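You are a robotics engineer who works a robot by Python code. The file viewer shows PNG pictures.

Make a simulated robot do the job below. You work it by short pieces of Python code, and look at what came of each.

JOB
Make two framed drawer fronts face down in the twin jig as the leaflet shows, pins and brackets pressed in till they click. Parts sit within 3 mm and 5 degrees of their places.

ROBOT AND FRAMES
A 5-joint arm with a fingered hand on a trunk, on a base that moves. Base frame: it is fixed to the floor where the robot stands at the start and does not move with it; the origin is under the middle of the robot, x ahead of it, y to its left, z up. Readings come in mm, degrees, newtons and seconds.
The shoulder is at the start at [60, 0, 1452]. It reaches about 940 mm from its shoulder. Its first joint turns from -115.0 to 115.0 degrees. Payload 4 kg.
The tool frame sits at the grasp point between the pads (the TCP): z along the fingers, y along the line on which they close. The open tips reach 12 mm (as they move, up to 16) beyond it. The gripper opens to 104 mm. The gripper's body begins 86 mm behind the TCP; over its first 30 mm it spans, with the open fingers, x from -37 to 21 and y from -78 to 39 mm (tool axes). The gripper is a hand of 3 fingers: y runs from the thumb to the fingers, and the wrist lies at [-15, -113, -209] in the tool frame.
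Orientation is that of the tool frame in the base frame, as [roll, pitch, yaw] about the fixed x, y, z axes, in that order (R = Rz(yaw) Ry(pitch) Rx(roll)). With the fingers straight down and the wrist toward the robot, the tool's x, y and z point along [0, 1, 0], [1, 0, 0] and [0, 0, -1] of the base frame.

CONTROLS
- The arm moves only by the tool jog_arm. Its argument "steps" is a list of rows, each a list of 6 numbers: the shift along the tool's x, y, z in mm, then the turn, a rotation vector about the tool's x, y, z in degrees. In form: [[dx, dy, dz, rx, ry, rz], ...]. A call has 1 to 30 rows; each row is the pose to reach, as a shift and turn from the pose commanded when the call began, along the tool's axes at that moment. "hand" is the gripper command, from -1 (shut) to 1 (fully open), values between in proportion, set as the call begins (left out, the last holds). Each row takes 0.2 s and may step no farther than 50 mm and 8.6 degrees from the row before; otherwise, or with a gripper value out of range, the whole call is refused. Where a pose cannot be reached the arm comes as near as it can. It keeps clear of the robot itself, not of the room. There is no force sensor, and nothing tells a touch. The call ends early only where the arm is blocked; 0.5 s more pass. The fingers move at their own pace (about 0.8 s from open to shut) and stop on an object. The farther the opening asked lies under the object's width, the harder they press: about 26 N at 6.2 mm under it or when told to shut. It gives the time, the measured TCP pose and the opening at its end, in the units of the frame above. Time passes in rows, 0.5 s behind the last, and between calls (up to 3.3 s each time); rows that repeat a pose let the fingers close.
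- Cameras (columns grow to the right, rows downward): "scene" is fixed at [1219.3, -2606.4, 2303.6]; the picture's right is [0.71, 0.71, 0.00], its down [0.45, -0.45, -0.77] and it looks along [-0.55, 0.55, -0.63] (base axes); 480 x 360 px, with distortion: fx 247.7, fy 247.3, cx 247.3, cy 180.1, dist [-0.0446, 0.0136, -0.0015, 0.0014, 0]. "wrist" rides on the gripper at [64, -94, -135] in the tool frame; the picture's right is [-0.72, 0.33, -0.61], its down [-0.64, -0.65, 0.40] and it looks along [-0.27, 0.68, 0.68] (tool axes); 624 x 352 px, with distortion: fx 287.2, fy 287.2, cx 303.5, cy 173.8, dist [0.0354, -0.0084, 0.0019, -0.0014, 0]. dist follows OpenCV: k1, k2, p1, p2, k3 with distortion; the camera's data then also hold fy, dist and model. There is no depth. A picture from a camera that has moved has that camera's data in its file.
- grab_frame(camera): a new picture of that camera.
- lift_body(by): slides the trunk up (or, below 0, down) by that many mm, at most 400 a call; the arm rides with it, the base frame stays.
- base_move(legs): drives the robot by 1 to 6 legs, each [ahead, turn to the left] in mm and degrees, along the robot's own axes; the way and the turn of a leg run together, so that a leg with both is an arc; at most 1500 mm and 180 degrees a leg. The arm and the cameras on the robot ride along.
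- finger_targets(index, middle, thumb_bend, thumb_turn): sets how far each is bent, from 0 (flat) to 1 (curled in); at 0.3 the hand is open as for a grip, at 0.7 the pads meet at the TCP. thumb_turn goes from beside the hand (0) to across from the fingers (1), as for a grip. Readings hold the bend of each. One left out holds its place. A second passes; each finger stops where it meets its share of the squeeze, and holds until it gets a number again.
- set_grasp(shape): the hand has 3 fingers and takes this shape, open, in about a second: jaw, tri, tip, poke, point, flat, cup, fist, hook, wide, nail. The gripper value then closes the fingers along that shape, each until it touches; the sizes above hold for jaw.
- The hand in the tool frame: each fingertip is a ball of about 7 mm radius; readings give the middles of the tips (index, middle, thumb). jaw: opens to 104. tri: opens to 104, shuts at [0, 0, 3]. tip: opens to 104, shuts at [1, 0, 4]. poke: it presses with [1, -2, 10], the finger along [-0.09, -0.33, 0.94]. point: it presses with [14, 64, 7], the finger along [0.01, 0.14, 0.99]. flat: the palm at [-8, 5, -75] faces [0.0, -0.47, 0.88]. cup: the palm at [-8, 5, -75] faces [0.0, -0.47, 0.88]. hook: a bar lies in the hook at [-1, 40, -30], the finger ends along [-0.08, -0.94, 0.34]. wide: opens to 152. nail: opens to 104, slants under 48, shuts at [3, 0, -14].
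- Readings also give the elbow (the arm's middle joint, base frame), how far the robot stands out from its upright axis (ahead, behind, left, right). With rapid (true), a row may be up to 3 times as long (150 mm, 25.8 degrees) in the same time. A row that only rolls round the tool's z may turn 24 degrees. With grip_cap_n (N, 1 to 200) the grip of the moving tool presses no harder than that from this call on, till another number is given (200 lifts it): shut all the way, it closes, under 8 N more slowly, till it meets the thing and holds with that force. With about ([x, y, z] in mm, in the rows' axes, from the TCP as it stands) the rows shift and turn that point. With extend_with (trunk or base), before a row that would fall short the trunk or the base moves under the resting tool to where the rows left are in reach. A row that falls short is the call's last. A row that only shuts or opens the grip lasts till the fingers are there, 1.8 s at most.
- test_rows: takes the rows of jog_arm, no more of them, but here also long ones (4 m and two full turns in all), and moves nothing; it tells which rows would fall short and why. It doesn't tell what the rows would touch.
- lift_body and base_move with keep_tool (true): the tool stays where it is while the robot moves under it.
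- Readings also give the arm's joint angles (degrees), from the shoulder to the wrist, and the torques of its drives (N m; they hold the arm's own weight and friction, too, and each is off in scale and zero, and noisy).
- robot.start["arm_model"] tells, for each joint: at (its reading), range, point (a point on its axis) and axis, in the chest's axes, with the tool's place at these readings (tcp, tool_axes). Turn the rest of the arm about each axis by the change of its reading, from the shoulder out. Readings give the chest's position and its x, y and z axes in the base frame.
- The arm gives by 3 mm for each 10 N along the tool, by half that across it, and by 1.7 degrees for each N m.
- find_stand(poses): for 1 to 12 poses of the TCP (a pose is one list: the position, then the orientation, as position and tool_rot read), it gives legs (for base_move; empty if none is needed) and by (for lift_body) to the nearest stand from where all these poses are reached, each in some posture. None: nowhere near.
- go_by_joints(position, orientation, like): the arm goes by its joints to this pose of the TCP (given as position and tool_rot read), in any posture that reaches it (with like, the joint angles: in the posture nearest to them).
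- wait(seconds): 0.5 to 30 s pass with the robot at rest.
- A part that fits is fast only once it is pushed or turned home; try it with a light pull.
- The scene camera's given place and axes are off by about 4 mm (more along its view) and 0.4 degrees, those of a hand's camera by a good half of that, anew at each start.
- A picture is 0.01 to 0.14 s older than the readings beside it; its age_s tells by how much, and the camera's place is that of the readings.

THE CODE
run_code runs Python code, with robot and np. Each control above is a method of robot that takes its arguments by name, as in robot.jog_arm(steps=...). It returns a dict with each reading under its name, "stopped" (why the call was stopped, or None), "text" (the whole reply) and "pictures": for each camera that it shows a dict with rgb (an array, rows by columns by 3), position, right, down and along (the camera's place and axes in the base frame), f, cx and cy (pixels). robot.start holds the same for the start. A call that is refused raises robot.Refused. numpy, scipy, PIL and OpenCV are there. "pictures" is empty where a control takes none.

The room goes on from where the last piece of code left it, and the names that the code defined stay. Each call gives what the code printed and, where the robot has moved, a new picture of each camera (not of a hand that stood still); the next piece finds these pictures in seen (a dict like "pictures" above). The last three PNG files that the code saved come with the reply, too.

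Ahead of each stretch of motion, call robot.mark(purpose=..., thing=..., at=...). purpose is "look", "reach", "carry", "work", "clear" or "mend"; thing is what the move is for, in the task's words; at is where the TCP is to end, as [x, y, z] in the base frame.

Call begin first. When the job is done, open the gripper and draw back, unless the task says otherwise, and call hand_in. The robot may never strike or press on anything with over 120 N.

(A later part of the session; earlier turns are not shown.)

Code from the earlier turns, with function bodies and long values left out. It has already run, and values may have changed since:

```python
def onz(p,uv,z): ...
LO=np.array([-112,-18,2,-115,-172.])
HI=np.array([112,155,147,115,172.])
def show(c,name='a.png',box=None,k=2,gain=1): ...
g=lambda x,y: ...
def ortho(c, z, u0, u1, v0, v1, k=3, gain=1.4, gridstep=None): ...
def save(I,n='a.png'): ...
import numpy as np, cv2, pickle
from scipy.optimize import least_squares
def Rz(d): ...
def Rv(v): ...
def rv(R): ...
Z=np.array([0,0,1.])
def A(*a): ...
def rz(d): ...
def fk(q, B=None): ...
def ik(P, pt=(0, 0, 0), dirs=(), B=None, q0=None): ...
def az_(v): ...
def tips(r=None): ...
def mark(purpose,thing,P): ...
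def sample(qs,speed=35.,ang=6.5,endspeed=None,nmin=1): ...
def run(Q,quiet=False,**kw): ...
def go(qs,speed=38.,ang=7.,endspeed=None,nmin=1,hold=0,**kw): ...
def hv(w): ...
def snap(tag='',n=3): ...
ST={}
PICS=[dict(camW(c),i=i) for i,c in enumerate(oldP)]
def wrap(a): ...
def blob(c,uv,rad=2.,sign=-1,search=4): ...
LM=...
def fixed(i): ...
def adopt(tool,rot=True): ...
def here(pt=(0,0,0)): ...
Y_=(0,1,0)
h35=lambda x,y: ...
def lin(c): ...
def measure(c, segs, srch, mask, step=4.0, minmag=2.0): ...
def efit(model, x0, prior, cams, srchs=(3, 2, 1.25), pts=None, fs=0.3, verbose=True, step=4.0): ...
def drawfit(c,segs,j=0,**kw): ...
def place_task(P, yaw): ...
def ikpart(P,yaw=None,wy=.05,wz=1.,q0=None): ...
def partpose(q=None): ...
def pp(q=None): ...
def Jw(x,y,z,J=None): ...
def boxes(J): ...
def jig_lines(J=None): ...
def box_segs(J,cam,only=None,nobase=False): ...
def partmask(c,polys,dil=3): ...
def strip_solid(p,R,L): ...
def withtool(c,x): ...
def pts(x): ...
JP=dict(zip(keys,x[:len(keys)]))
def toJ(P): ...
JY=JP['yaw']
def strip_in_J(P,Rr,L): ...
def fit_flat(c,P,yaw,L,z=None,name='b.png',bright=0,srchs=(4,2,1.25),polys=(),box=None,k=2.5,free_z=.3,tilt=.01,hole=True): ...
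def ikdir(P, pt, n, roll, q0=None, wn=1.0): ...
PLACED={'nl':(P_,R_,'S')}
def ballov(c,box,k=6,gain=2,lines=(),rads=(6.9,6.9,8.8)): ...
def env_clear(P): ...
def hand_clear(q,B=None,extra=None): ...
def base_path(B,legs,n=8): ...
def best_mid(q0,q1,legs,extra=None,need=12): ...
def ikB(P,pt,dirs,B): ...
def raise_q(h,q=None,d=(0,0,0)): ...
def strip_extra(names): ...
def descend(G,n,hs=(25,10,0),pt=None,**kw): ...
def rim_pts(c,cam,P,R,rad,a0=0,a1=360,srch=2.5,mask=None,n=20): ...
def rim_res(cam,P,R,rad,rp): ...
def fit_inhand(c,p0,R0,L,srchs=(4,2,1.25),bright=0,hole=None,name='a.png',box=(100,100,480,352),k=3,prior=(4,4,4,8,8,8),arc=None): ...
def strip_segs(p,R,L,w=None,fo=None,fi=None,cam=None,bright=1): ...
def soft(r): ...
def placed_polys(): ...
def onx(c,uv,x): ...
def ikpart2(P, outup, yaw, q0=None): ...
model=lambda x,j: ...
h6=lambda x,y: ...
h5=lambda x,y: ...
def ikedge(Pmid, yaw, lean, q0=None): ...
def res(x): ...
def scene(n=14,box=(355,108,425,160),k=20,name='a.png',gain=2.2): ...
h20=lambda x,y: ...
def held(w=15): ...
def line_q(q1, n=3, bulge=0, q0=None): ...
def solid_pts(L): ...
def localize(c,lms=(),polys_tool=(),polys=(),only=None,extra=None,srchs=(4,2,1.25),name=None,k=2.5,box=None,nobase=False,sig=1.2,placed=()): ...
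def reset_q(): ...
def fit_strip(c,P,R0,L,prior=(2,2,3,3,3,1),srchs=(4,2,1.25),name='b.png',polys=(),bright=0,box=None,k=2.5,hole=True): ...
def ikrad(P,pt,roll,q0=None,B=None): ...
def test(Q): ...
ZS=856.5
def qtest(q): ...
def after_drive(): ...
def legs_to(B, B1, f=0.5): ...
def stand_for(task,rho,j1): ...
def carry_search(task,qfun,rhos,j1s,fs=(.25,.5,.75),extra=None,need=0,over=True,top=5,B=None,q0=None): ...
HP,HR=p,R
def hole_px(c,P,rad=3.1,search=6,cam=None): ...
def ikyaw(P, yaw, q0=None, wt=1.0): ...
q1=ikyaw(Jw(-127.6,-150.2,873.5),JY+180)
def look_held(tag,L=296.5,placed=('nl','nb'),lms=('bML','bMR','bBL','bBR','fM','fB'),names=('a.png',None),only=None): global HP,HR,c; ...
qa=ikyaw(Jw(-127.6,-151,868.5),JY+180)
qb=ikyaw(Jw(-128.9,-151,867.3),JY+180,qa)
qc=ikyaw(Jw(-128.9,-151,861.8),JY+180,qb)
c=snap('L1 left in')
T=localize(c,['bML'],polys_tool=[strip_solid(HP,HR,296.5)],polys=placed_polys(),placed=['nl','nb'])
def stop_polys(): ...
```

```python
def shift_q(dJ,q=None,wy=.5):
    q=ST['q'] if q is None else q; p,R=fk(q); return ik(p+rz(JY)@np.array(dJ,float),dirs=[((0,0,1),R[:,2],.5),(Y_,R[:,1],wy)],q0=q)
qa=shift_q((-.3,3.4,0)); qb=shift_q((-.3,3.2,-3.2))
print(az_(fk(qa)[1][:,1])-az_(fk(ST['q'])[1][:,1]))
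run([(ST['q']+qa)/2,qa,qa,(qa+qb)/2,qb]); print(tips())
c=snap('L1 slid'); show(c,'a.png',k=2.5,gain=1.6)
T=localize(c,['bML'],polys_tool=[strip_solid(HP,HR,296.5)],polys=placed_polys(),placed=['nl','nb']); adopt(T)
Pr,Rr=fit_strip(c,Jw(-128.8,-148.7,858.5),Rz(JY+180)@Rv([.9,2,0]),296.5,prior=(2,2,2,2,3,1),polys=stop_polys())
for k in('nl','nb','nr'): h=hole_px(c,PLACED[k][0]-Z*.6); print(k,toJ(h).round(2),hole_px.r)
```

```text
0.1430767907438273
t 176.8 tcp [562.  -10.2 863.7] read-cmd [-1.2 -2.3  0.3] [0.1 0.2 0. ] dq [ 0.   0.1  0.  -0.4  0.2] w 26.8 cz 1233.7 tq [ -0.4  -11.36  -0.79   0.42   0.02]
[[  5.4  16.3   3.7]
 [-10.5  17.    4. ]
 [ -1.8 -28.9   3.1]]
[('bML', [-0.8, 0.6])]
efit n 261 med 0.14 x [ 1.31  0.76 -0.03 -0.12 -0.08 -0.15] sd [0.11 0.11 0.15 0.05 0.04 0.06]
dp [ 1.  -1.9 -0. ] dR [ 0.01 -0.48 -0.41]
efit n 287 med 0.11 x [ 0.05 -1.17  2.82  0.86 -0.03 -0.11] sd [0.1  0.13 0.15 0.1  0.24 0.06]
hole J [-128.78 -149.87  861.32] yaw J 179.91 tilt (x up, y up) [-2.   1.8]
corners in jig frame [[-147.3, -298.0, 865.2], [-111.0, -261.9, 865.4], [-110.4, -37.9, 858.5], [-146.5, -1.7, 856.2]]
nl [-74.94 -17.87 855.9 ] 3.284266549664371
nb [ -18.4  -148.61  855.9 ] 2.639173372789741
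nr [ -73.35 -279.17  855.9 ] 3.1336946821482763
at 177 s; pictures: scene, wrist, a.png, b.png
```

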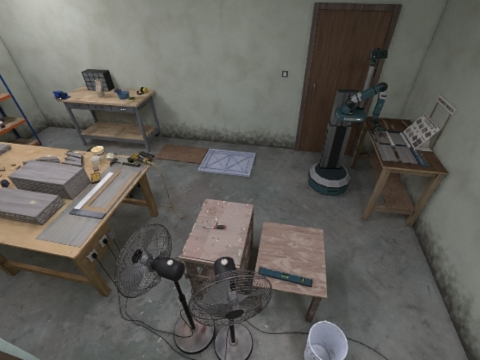

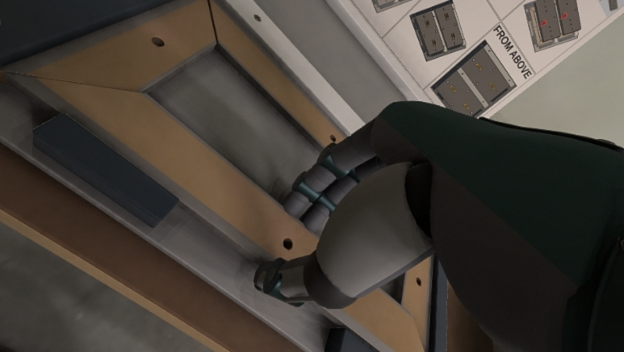

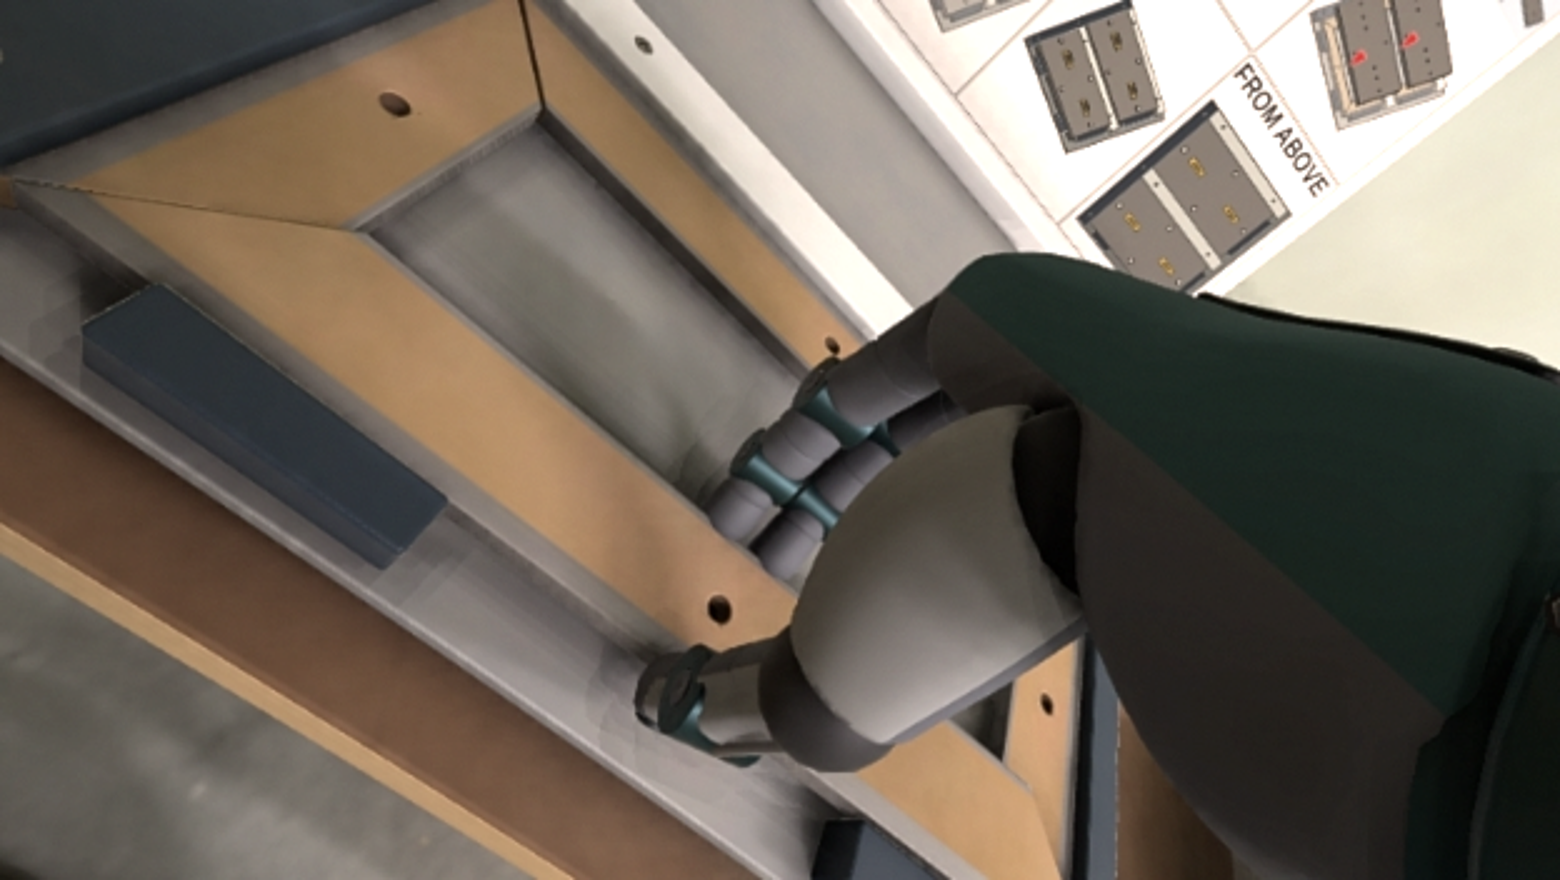

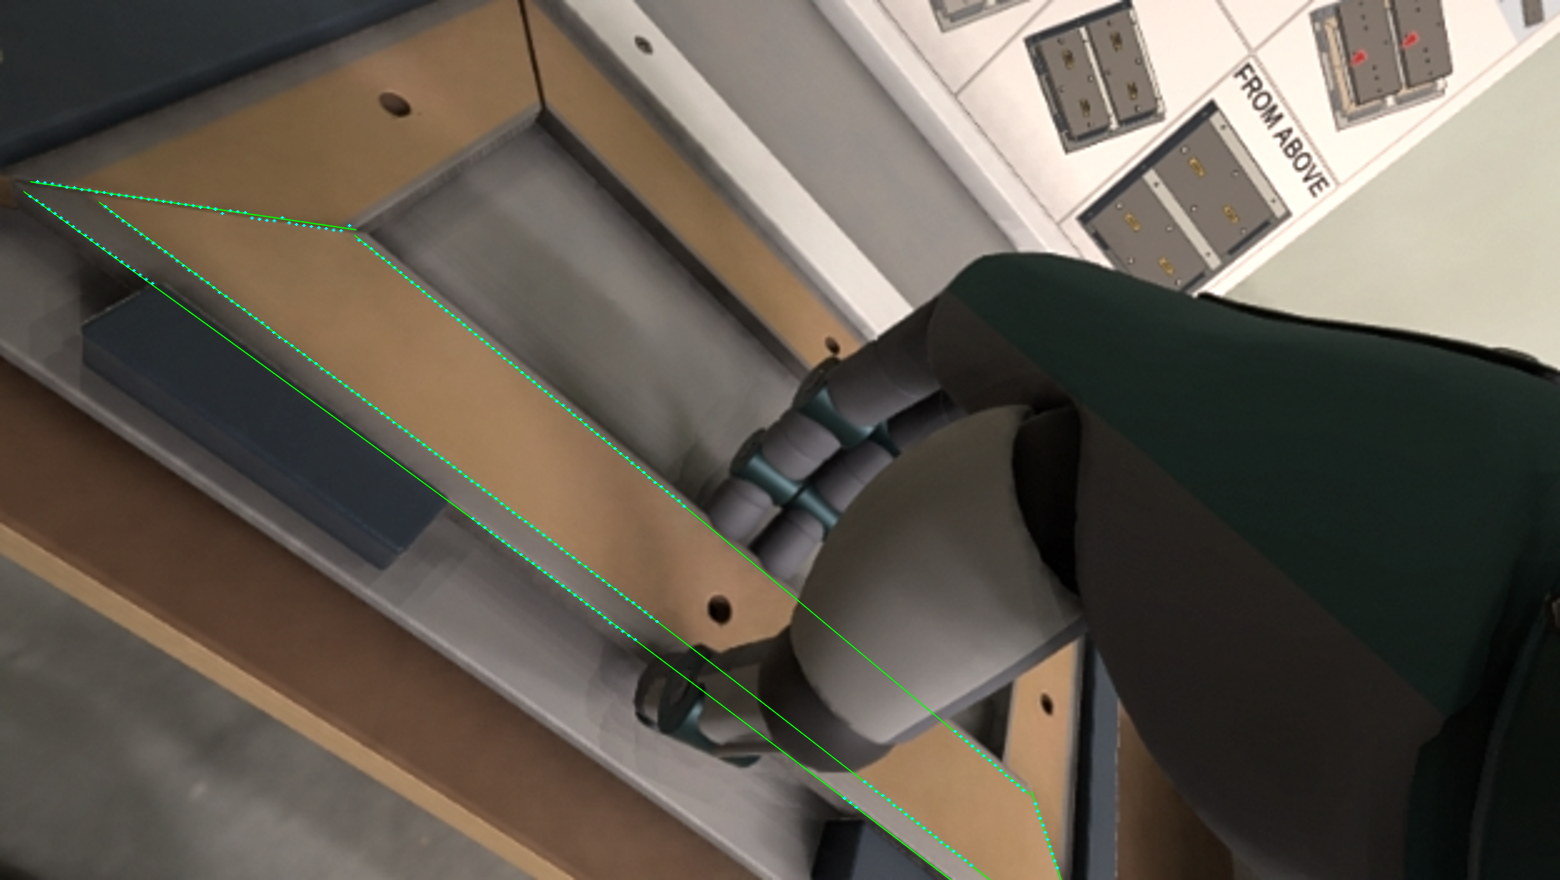

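```python
qa=shift_q((0,-.9,3.0)); qb=shift_q((2.8,-.9,3.0)); qc=shift_q((0,-.6,3.0)); qd=shift_q((-.2,1.2,3.0))
run([qa,(qa+qb)/2,qb,qb,qc,qd]); print(tips())
c=snap('L1 slid2'); show(c,'a.png',k=2.5,gain=1.6)
T=localize(c,['bML'],polys_tool=[strip_solid(HP,HR,296.5)],polys=placed_polys(),placed=['nl','nb']); adopt(T)
Pr,Rr=fit_strip(c,Pr,Rr,296.5,prior=(2,2,2,2,3,1),polys=stop_polys())
for k in('nl','nb','nr'): h=hole_px(c,PLACED[k][0]-Z*.6); print(k,toJ(h).round(2),hole_px.r)
```

```text
t 178.2 tcp [563.6  -9.8 866.1] read-cmd [ 0.5 -1.7 -1.8] [-0.2  0.2  0.6] dq [ 0.1  0.3 -0.2 -0.5 -0.3] w 26.1 cz 1233.6 tq [ -0.64 -13.24  -0.7    0.31   0.05]
[[  5.4  16.3   3.7]
 [-10.5  17.    4. ]
 [ -0.8 -27.2   3.2]]
[('bML', [0.3, -0.0])]
efit n 261 med 0.11 x [ 0.28  1.03 -0.82 -0.04 -0.08 -0.17] sd [0.11 0.11 0.15 0.05 0.05 0.06]
dp [ 1.7 -2.4 -1.3] dR [-0.18 -0.47 -0.01]
efit n 282 med 0.09 x [ 0.67  0.17 -0.23  0.14  2.88  0.13] sd [0.1  0.12 0.16 0.11 0.27 0.06]
hole J [-128.1  -149.72  861.08] yaw J -179.87 tilt (x up, y up) [-4.8  1.9]
corners in jig frame [[-146.2, -297.9, 864.5], [-110.1, -261.7, 866.3], [-110.0, -37.7, 858.9], [-146.1, -1.6, 854.6]]
nl [-74.88 -17.84 855.9 ] 3.297789775691596
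nb [ -24.44 -152.66  855.9 ] 3.297789775691596
nr [ -73.05 -279.4   855.9 ] 3.0603099205457207
at 178 s; pictures: scene, wrist, a.png, b.png
```

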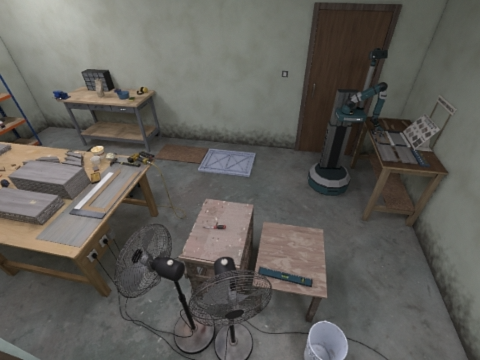

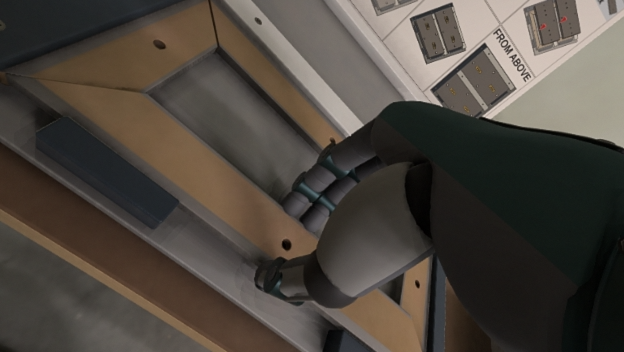

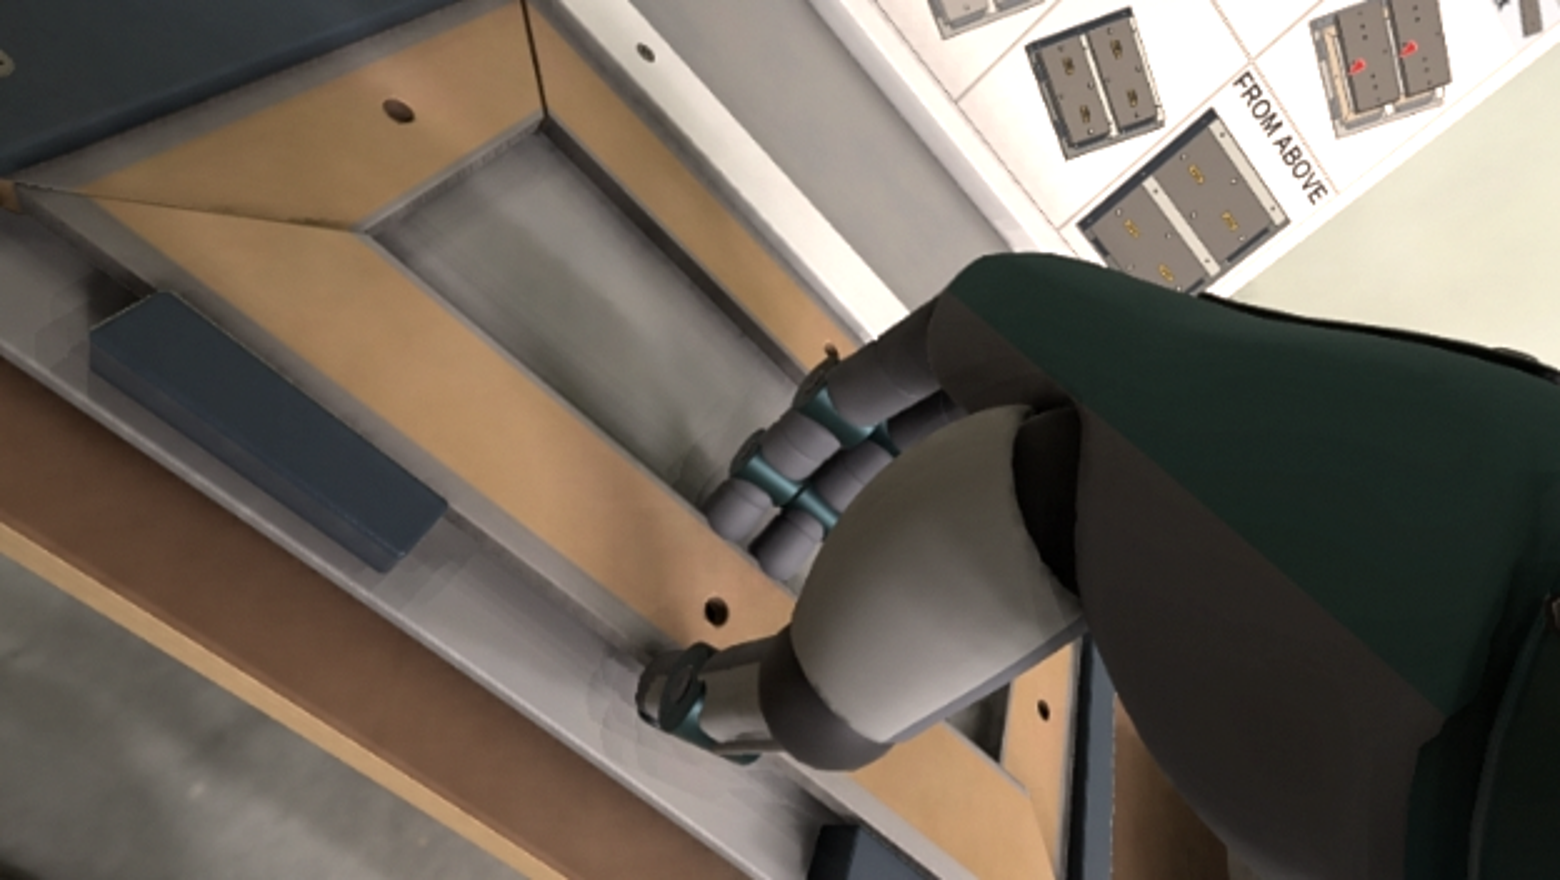

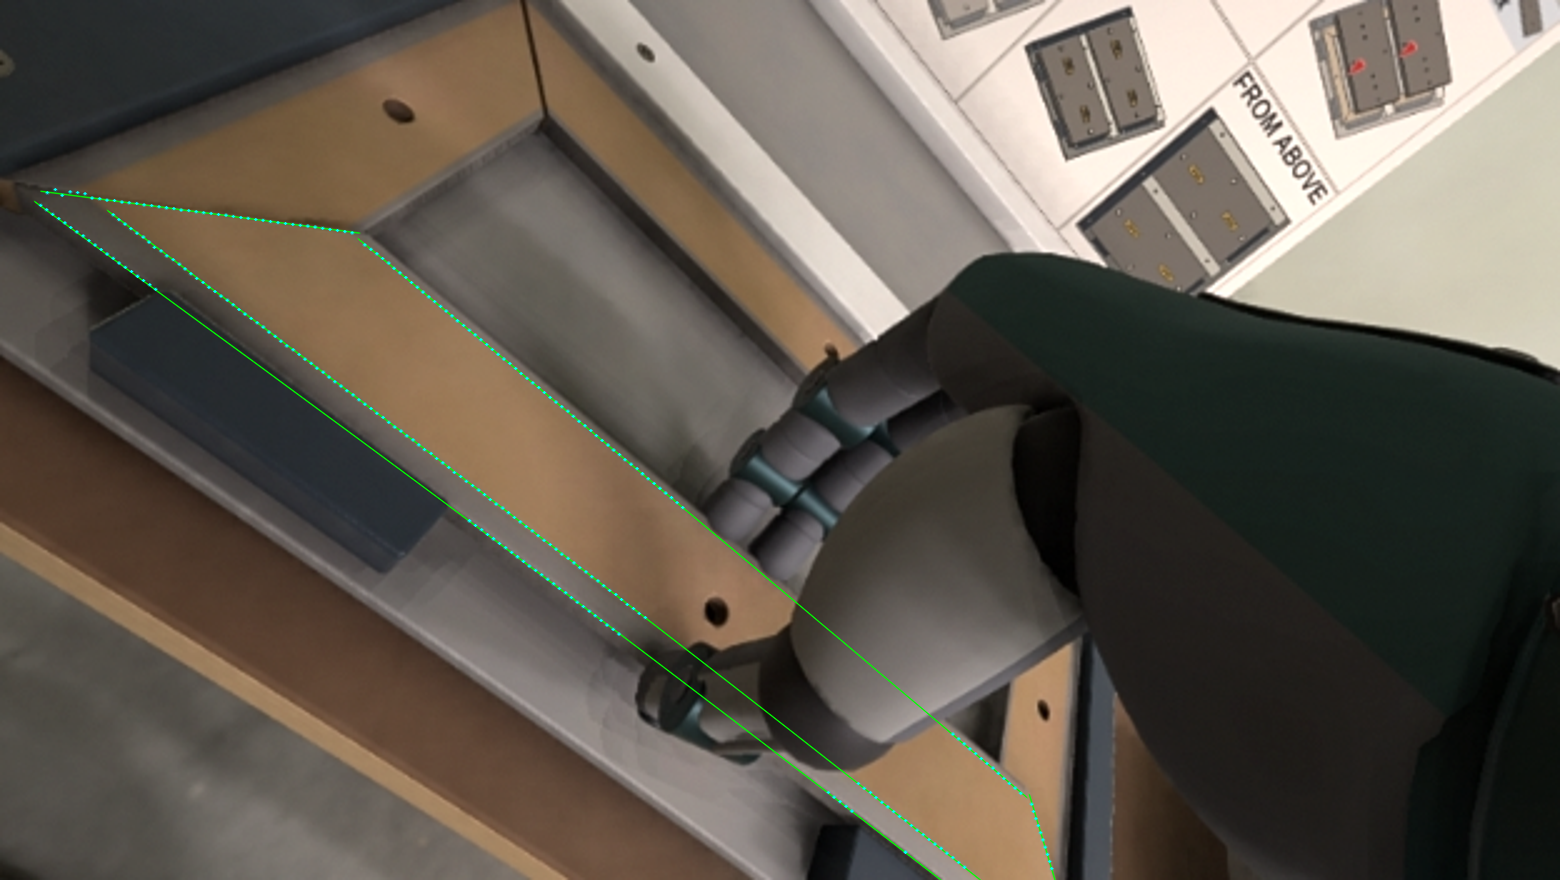

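```python
q_0=ST['q'].copy()
qa=shift_q((0,-2,1.5)); qb=shift_q((0,-4,3.8)); qc=shift_q((5.0,-4,3.8))
run([qa,qb,qb*.65+qc*.35,qb*.3+qc*.7,qc]); print(tips())
c=snap('L1 shove'); show(c,'a.png',k=2.5,gain=1.6)
T=localize(c,['bML'],polys_tool=[strip_solid(HP,HR,296.5)],polys=placed_polys(),placed=['nl','nb']); adopt(T)
Pr2,Rr2=fit_strip(c,Pr+A(4,-2,2.5),Rr,296.5,prior=(2,2,2,2,3,1),polys=stop_polys(),srchs=(6,3,1.25))
for k in('nl','nr'): h=hole_px(c,PLACED[k][0]-Z*.6); print(k,toJ(h).round(2),hole_px.r)
```

```text
t 179.6 tcp [565.5 -10.8 868.5] read-cmd [-3.3  1.8 -1.9] [ 0.2 -0.2  0.1] dq [-0.1  0.5  0.2 -1.4 -0. ] w 21.9 cz 1233.6 tq [  0.24 -14.29  -3.23  -0.32   0.02]
[[  6.6  14.1   4.4]
 [-11.2  14.3   4.1]
 [ -1.1 -25.5   3.2]]
[('bML', [-1.6, -1.7])]
efit n 291 med 0.13 x [ 1.46 -0.88 -0.99 -0.09 -0.07 -0.03] sd [0.11 0.11 0.13 0.05 0.04 0.06]
dp [ 0.4 -1.  -2.6] dR [-0.07 -0.85  0.08]
efit n 167 med 0.42 x [-1.37 -0.1  -3.26  2.86 -6.84 -2.69] sd [0.19 0.21 0.28 0.18 0.42 0.11]
hole J [-125.52 -151.87  860.32] yaw J 177.05 tilt (x up, y up) [1.8 4.7]
corners in jig frame [[-150.8, -298.5, 873.0], [-112.9, -264.3, 868.9], [-102.0, -41.3, 850.6], [-136.4, -3.4, 848.8]]
nl [-74.79 -17.9  855.9 ] 3.2791996150826233
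nr [ -73.31 -278.8   855.9 ] 3.098745632113655
at 180 s; pictures: scene, wrist, a.png, b.png
```

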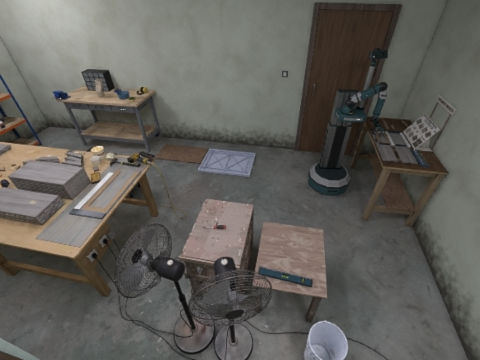

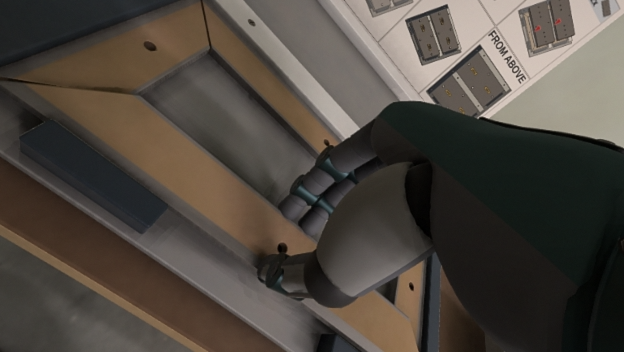

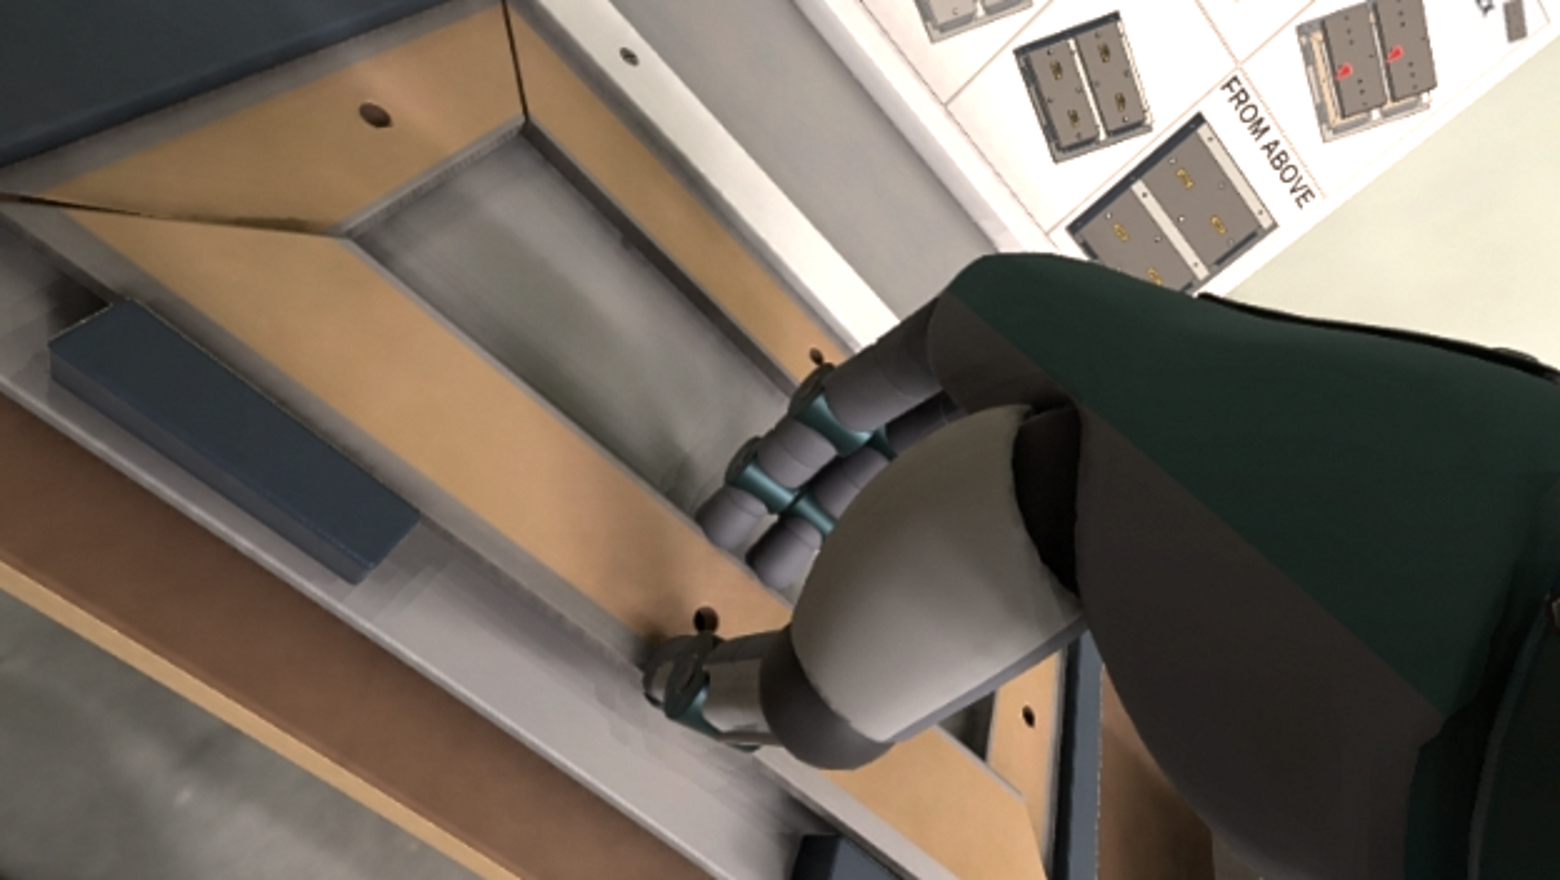

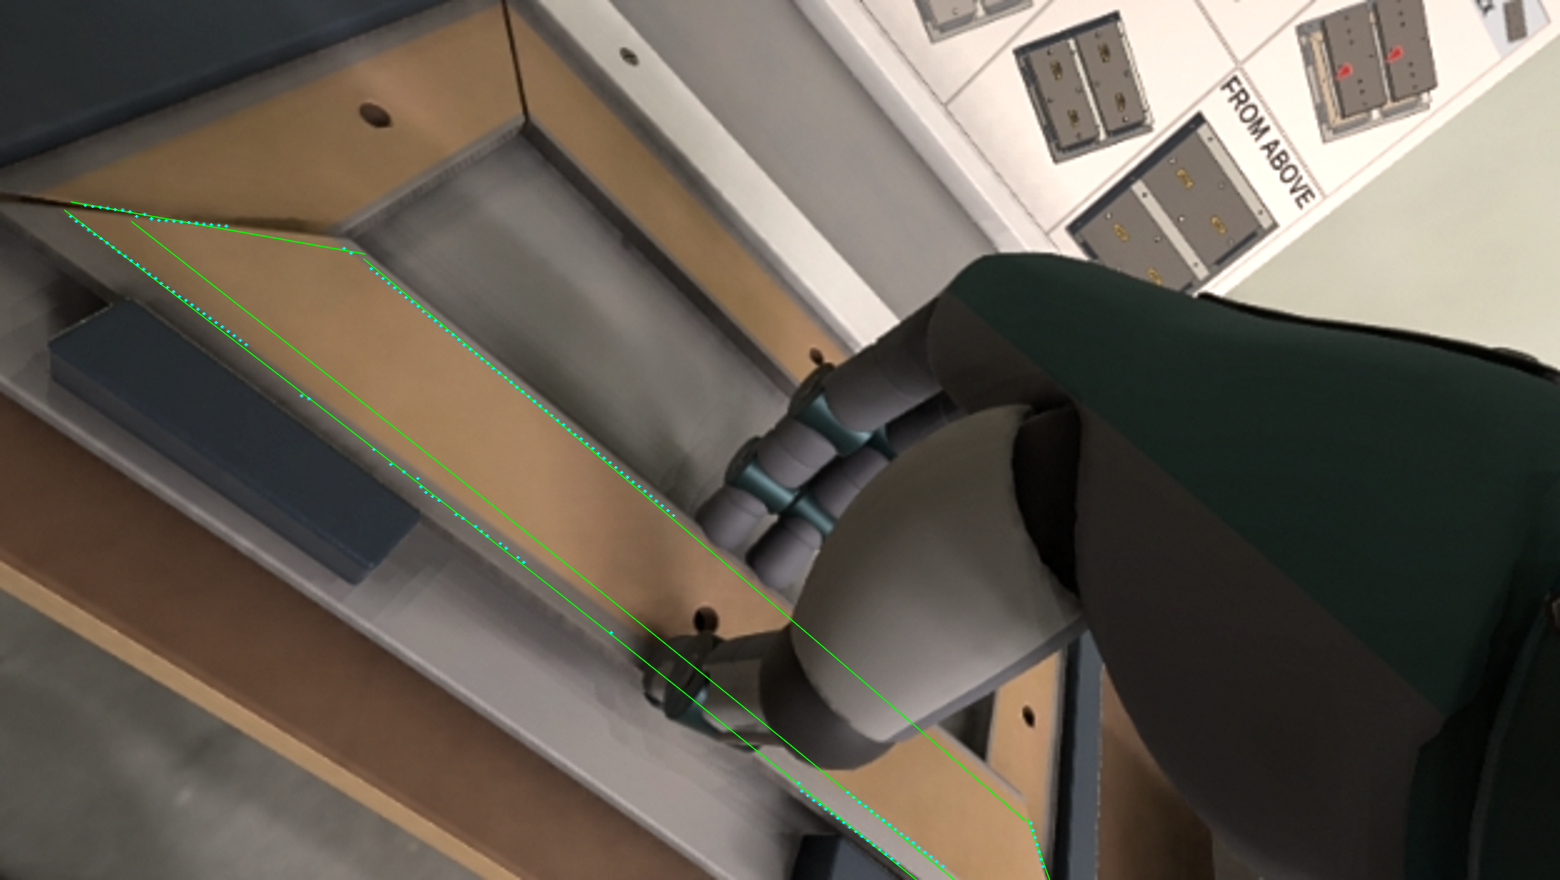

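```python
h=onz(fixed(c),g(706,620),861.2); print(toJ(h))
Pr2,Rr2=fit_strip(c,h,Rr,296.5,prior=(2,2,1,1,3,1),polys=stop_polys(),srchs=(4,2,1.25),hole=False)
print([toJ(here(t)).round(1) for t in tips()])
```

```text
[-126.46 -151.89  861.2 ]
efit n 297 med 0.11 x [-1.    0.27  1.42 -0.29  3.73  0.47] sd [0.17 0.34 0.32 0.21 0.5  0.08]
hole J [-127.46 -151.6   862.62] yaw J -179.28 tilt (x up, y up) [-8.6  1.7]
corners in jig frame [[-144.1, -300.0, 864.3], [-108.6, -263.4, 868.6], [-110.5, -39.4, 862.1], [-146.6, -3.6, 855.6]]
[array([-104.7, -142. ,  864.1]), array([-104.2, -159.8,  864.9]), array([-144.1, -150.3,  866.6])]
at 180 s; pictures: b.png
```

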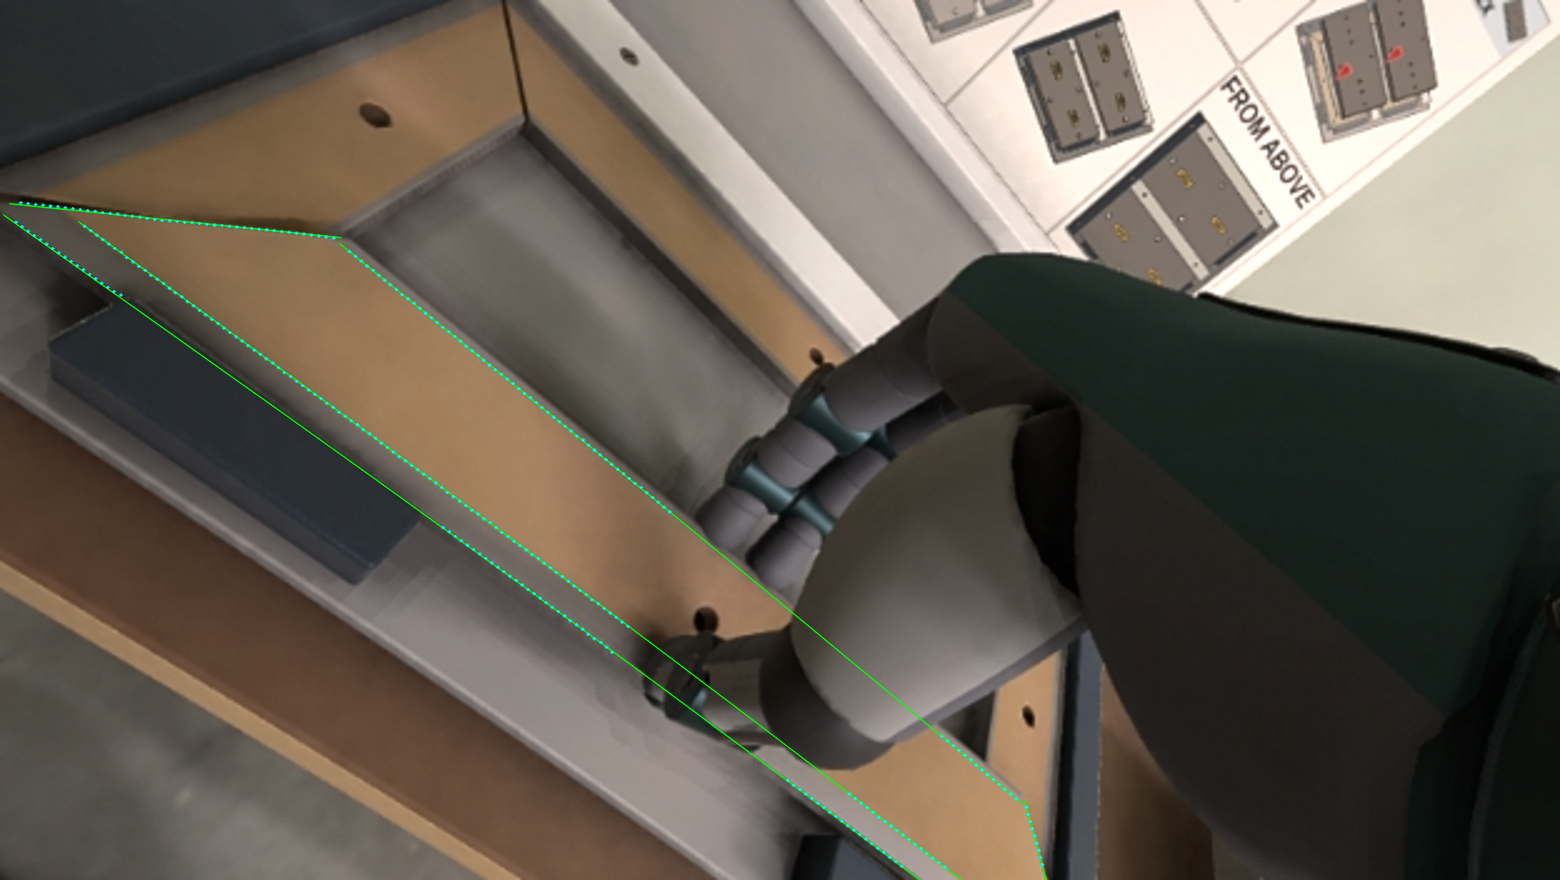

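```python
IX=A(6,37,4.2); MF=A(-11.2,37,4.3); TH=A(0,-38,2.8)
def iklean(P,pt,roll,lean,q0=None,B=None):
    # lean>0: the index side lower than the middle side
    q=ST['q'] if q0 is None else q0; P=np.array(P,float); pt=np.array(pt,float)
    def res(q):
        p,R=fk(q,B); return np.r_[(p+R@pt-P)*5,np.degrees(np.arcsin(-R[2,0]))-lean,np.degrees(np.arcsin(-R[2,1]))-roll]
    o=least_squares(res,np.clip(q,LO+.01,HI-.01),bounds=(LO,HI))
    if np.abs(o.fun).max()>.5: print('iklean short',o.fun)
    return o.x
qa=shift_q((-2,0,0)); qb=shift_q((-2,0,14)); qd=iklean(Jw(-76,-18.5,872),IX,10,6); qc=iklean(Jw(-80,-40,882),IX,8,5)
p,R=fk(qd); print(qd,[toJ(p+R@t).round(1) for t in (IX,MF,TH)])
Q=[qa,qa]+list(sample([qb,qc,qd],speed=25,endspeed=5)); test(Q)
mark('mend','left short strip: drag it back to make room',Jw(-110,-35,868))
run(Q,hand=hv(60))
c=snap('over nl'); show(c,'a.png',k=2.5,gain=1.6); print(tips())
```

```text
[-97.57  43.77 125.08 -15.6  -12.42] [array([-76. , -18.5, 872. ]), array([-68.6, -33.9, 873.7]), array([-140.4,  -54.4,  887. ])]
every row is in reach
fingertips at the last pose, as now bent (base frame): [[425.0, 418.0, 875.0], [439.0, 410.0, 877.0], [411.0, 382.0, 884.0]]
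t 182.3 tcp [576.4  99.2 882.5] read-cmd [-1.6 -0.3 -0.7] [0.1 0.3 0.2] dq [-0.   0.3  0.3 -1.1 -0.3] w 59.8 cz 1233.6 tq [ -0.32 -16.09  -4.42  -0.36   0.03]
[[  5.1  36.9   3.6]
 [-12.3  36.3   4.6]
 [  0.  -38.1   2.6]]
at 182 s; pictures: scene, wrist, a.png
```

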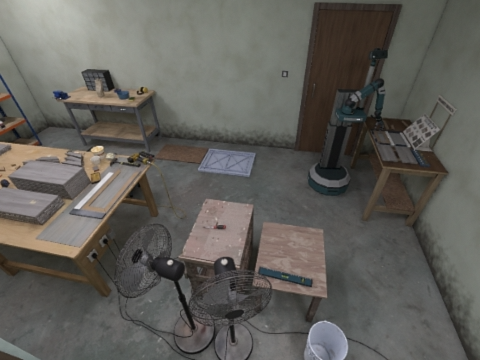

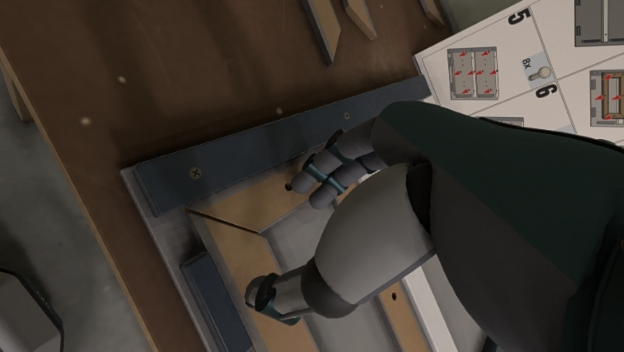

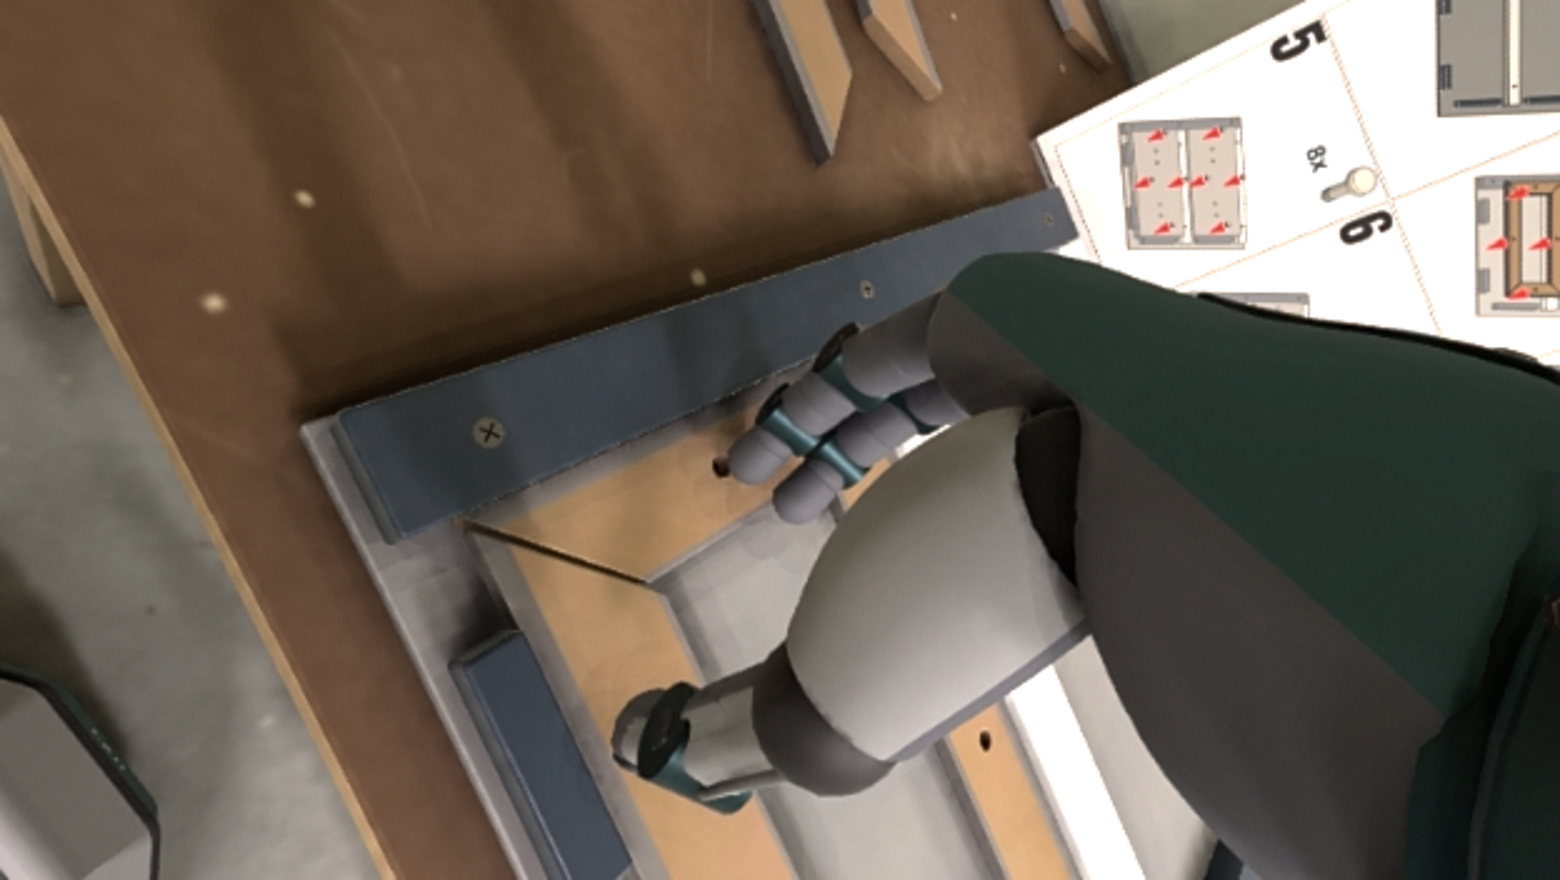

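```python
Pf=Jw(-127.5,-151.5,861.2); Rf=Rz(JY+180.5)@Rv([1.8,1.8,0])
T=localize(c,['fM','fB','cr5'],polys=placed_polys()+[strip_solid(Pf,Rf,296.5)],placed=['nl','nb'],name='a.png'); adopt(T)
f_=fixed(c); print(toJ(onz(f_,g(721,466),855.9)), 'tip',toJ(onz(f_,g(460,517),855.9)),'inner',toJ(onz(f_,g(648,578),855.9)))
LM['fF']=onz(f_,blob(c,g(488,432),rad=4,search=3),861.5); print(toJ(LM['fF']),toJ(LM['fM']),toJ(LM['fB']))
IX=tips()[0]; print(toJ(here(IX)))
qa=iklean(Jw(-75,-18,864.5),IX,10,6); qb=iklean(Jw(-74.8,-18,861.0),IX,10,6); qc=iklean(Jw(-69.3,-17.5,861.0),IX,10,6)
run([(ST['q']+qa)/2,qa,qb,qb*.6+qc*.4,qb*.25+qc*.75,qc]); print(tips())
c=snap('drag nl'); show(c,'b.png',k=2.5,gain=1.6)
```

```text
[('cr5', [-0.0, -1.8])]
efit n 125 med 0.09 x [ 0.78 -0.75 -1.17 -0.08  0.07  0.05] sd [0.1  0.08 0.33 0.09 0.11 0.08]
dp [-0.  -2.2 -3.1] dR [-0.03 -0.52  0.3 ]
[-75.1  -18.13 855.9 ] tip [-147.08   -0.44  855.9 ] inner [-111.52  -34.95  855.9 ]
[-135.13   14.19  861.5 ] [ 14.14  14.25 862.15] [173.93  13.81 861.92]
[-76.23 -20.34 872.05]
t 184.0 tcp [583.3 103.4 871.9] read-cmd [-1.1  2.3  0.4] [ 0.3 -0.5  0.1] dq [-0.3  0.1  0.5 -1.6 -0.2] w 58.1 cz 1232.6 tq [ -0.13 -13.78  -4.39  -0.22   0.06]
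[[  6.   33.7   3.6]
 [-12.3  36.3   4.6]
 [  0.  -38.1   2.6]]
at 184 s; pictures: scene, wrist, a.png, b.png
```

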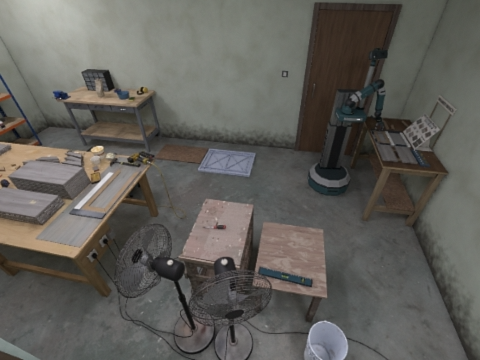

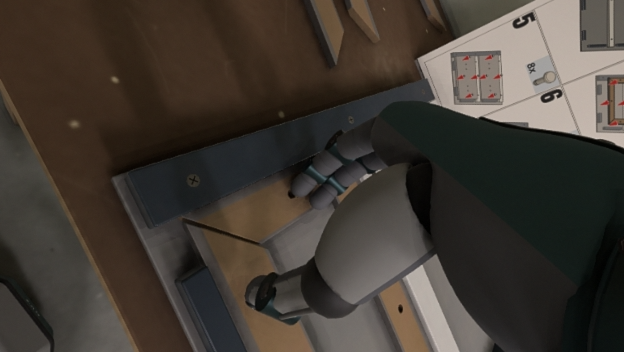

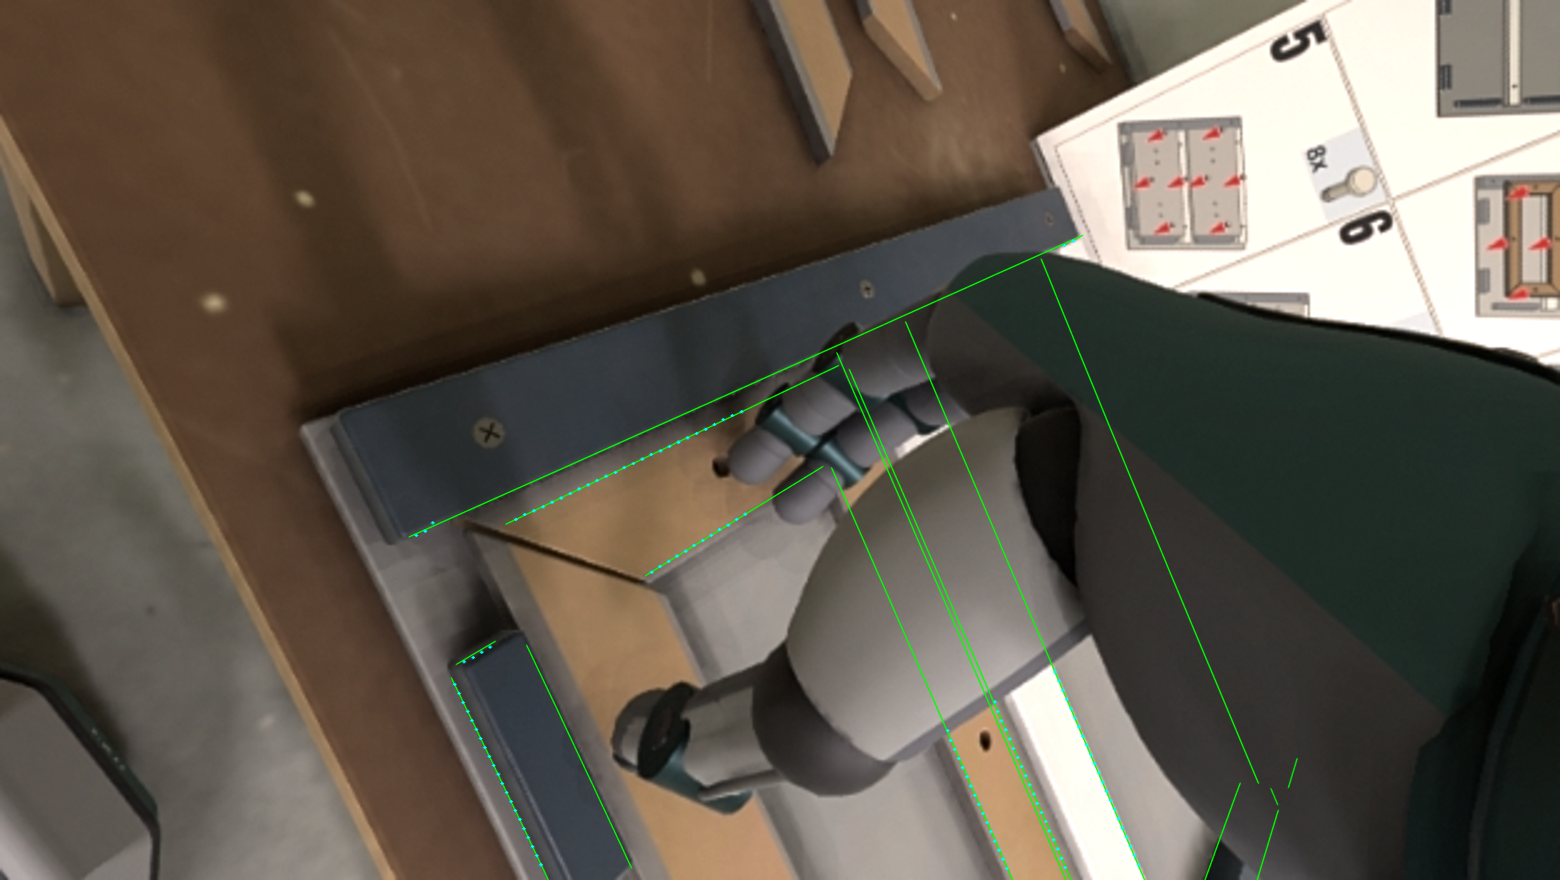

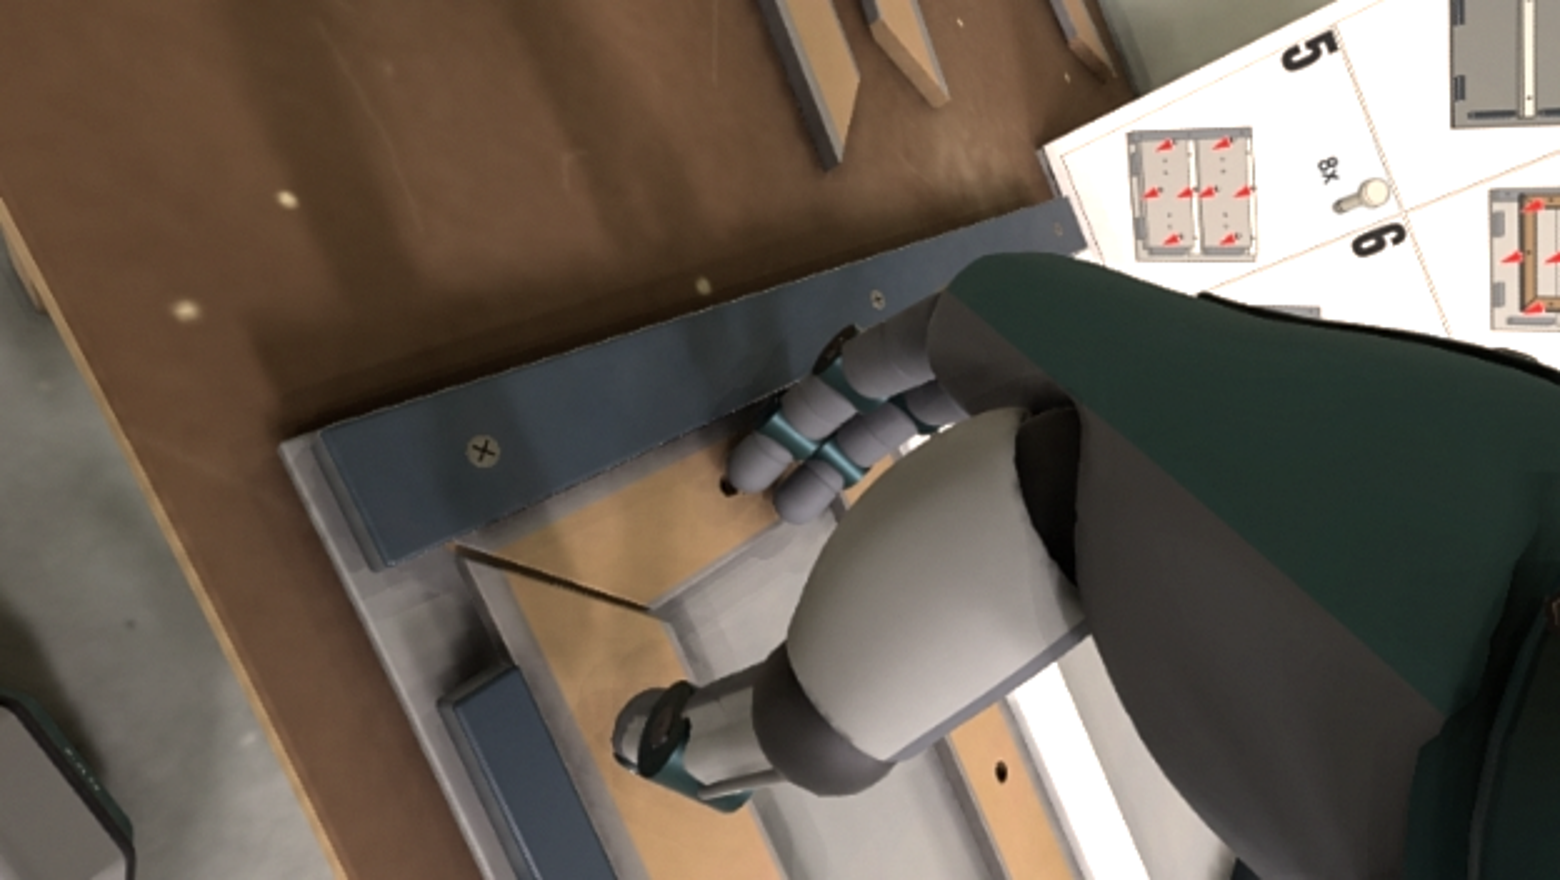

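```python
T=localize(c,['fF','cr5'],polys=placed_polys()+[strip_solid(Pf,Rf,296.5)],placed=['nl','nb']); adopt(T)
Is=[]
for cc in (PICS[-2],c):
    f_=fixed(cc); Is.append(ortho(f_,855.9,520,630,85,165,k=9,gridstep=10,gain=1.8))
save(np.concatenate(Is,1),'a.png'); print(toJ(here(tips()[0])))
```

```text
[('cr5', [-0.4, -0.5])]
efit n 113 med 0.09 x [ 1.07 -0.08 -0.41 -0.1   0.07  0.05] sd [0.09 0.08 0.3  0.09 0.11 0.08]
dp [-0.1 -0.7 -1.2] dR [ 0.12 -1.    0.42]
[-72.61 -16.45 863.67]
at 184 s; pictures: a.png
```

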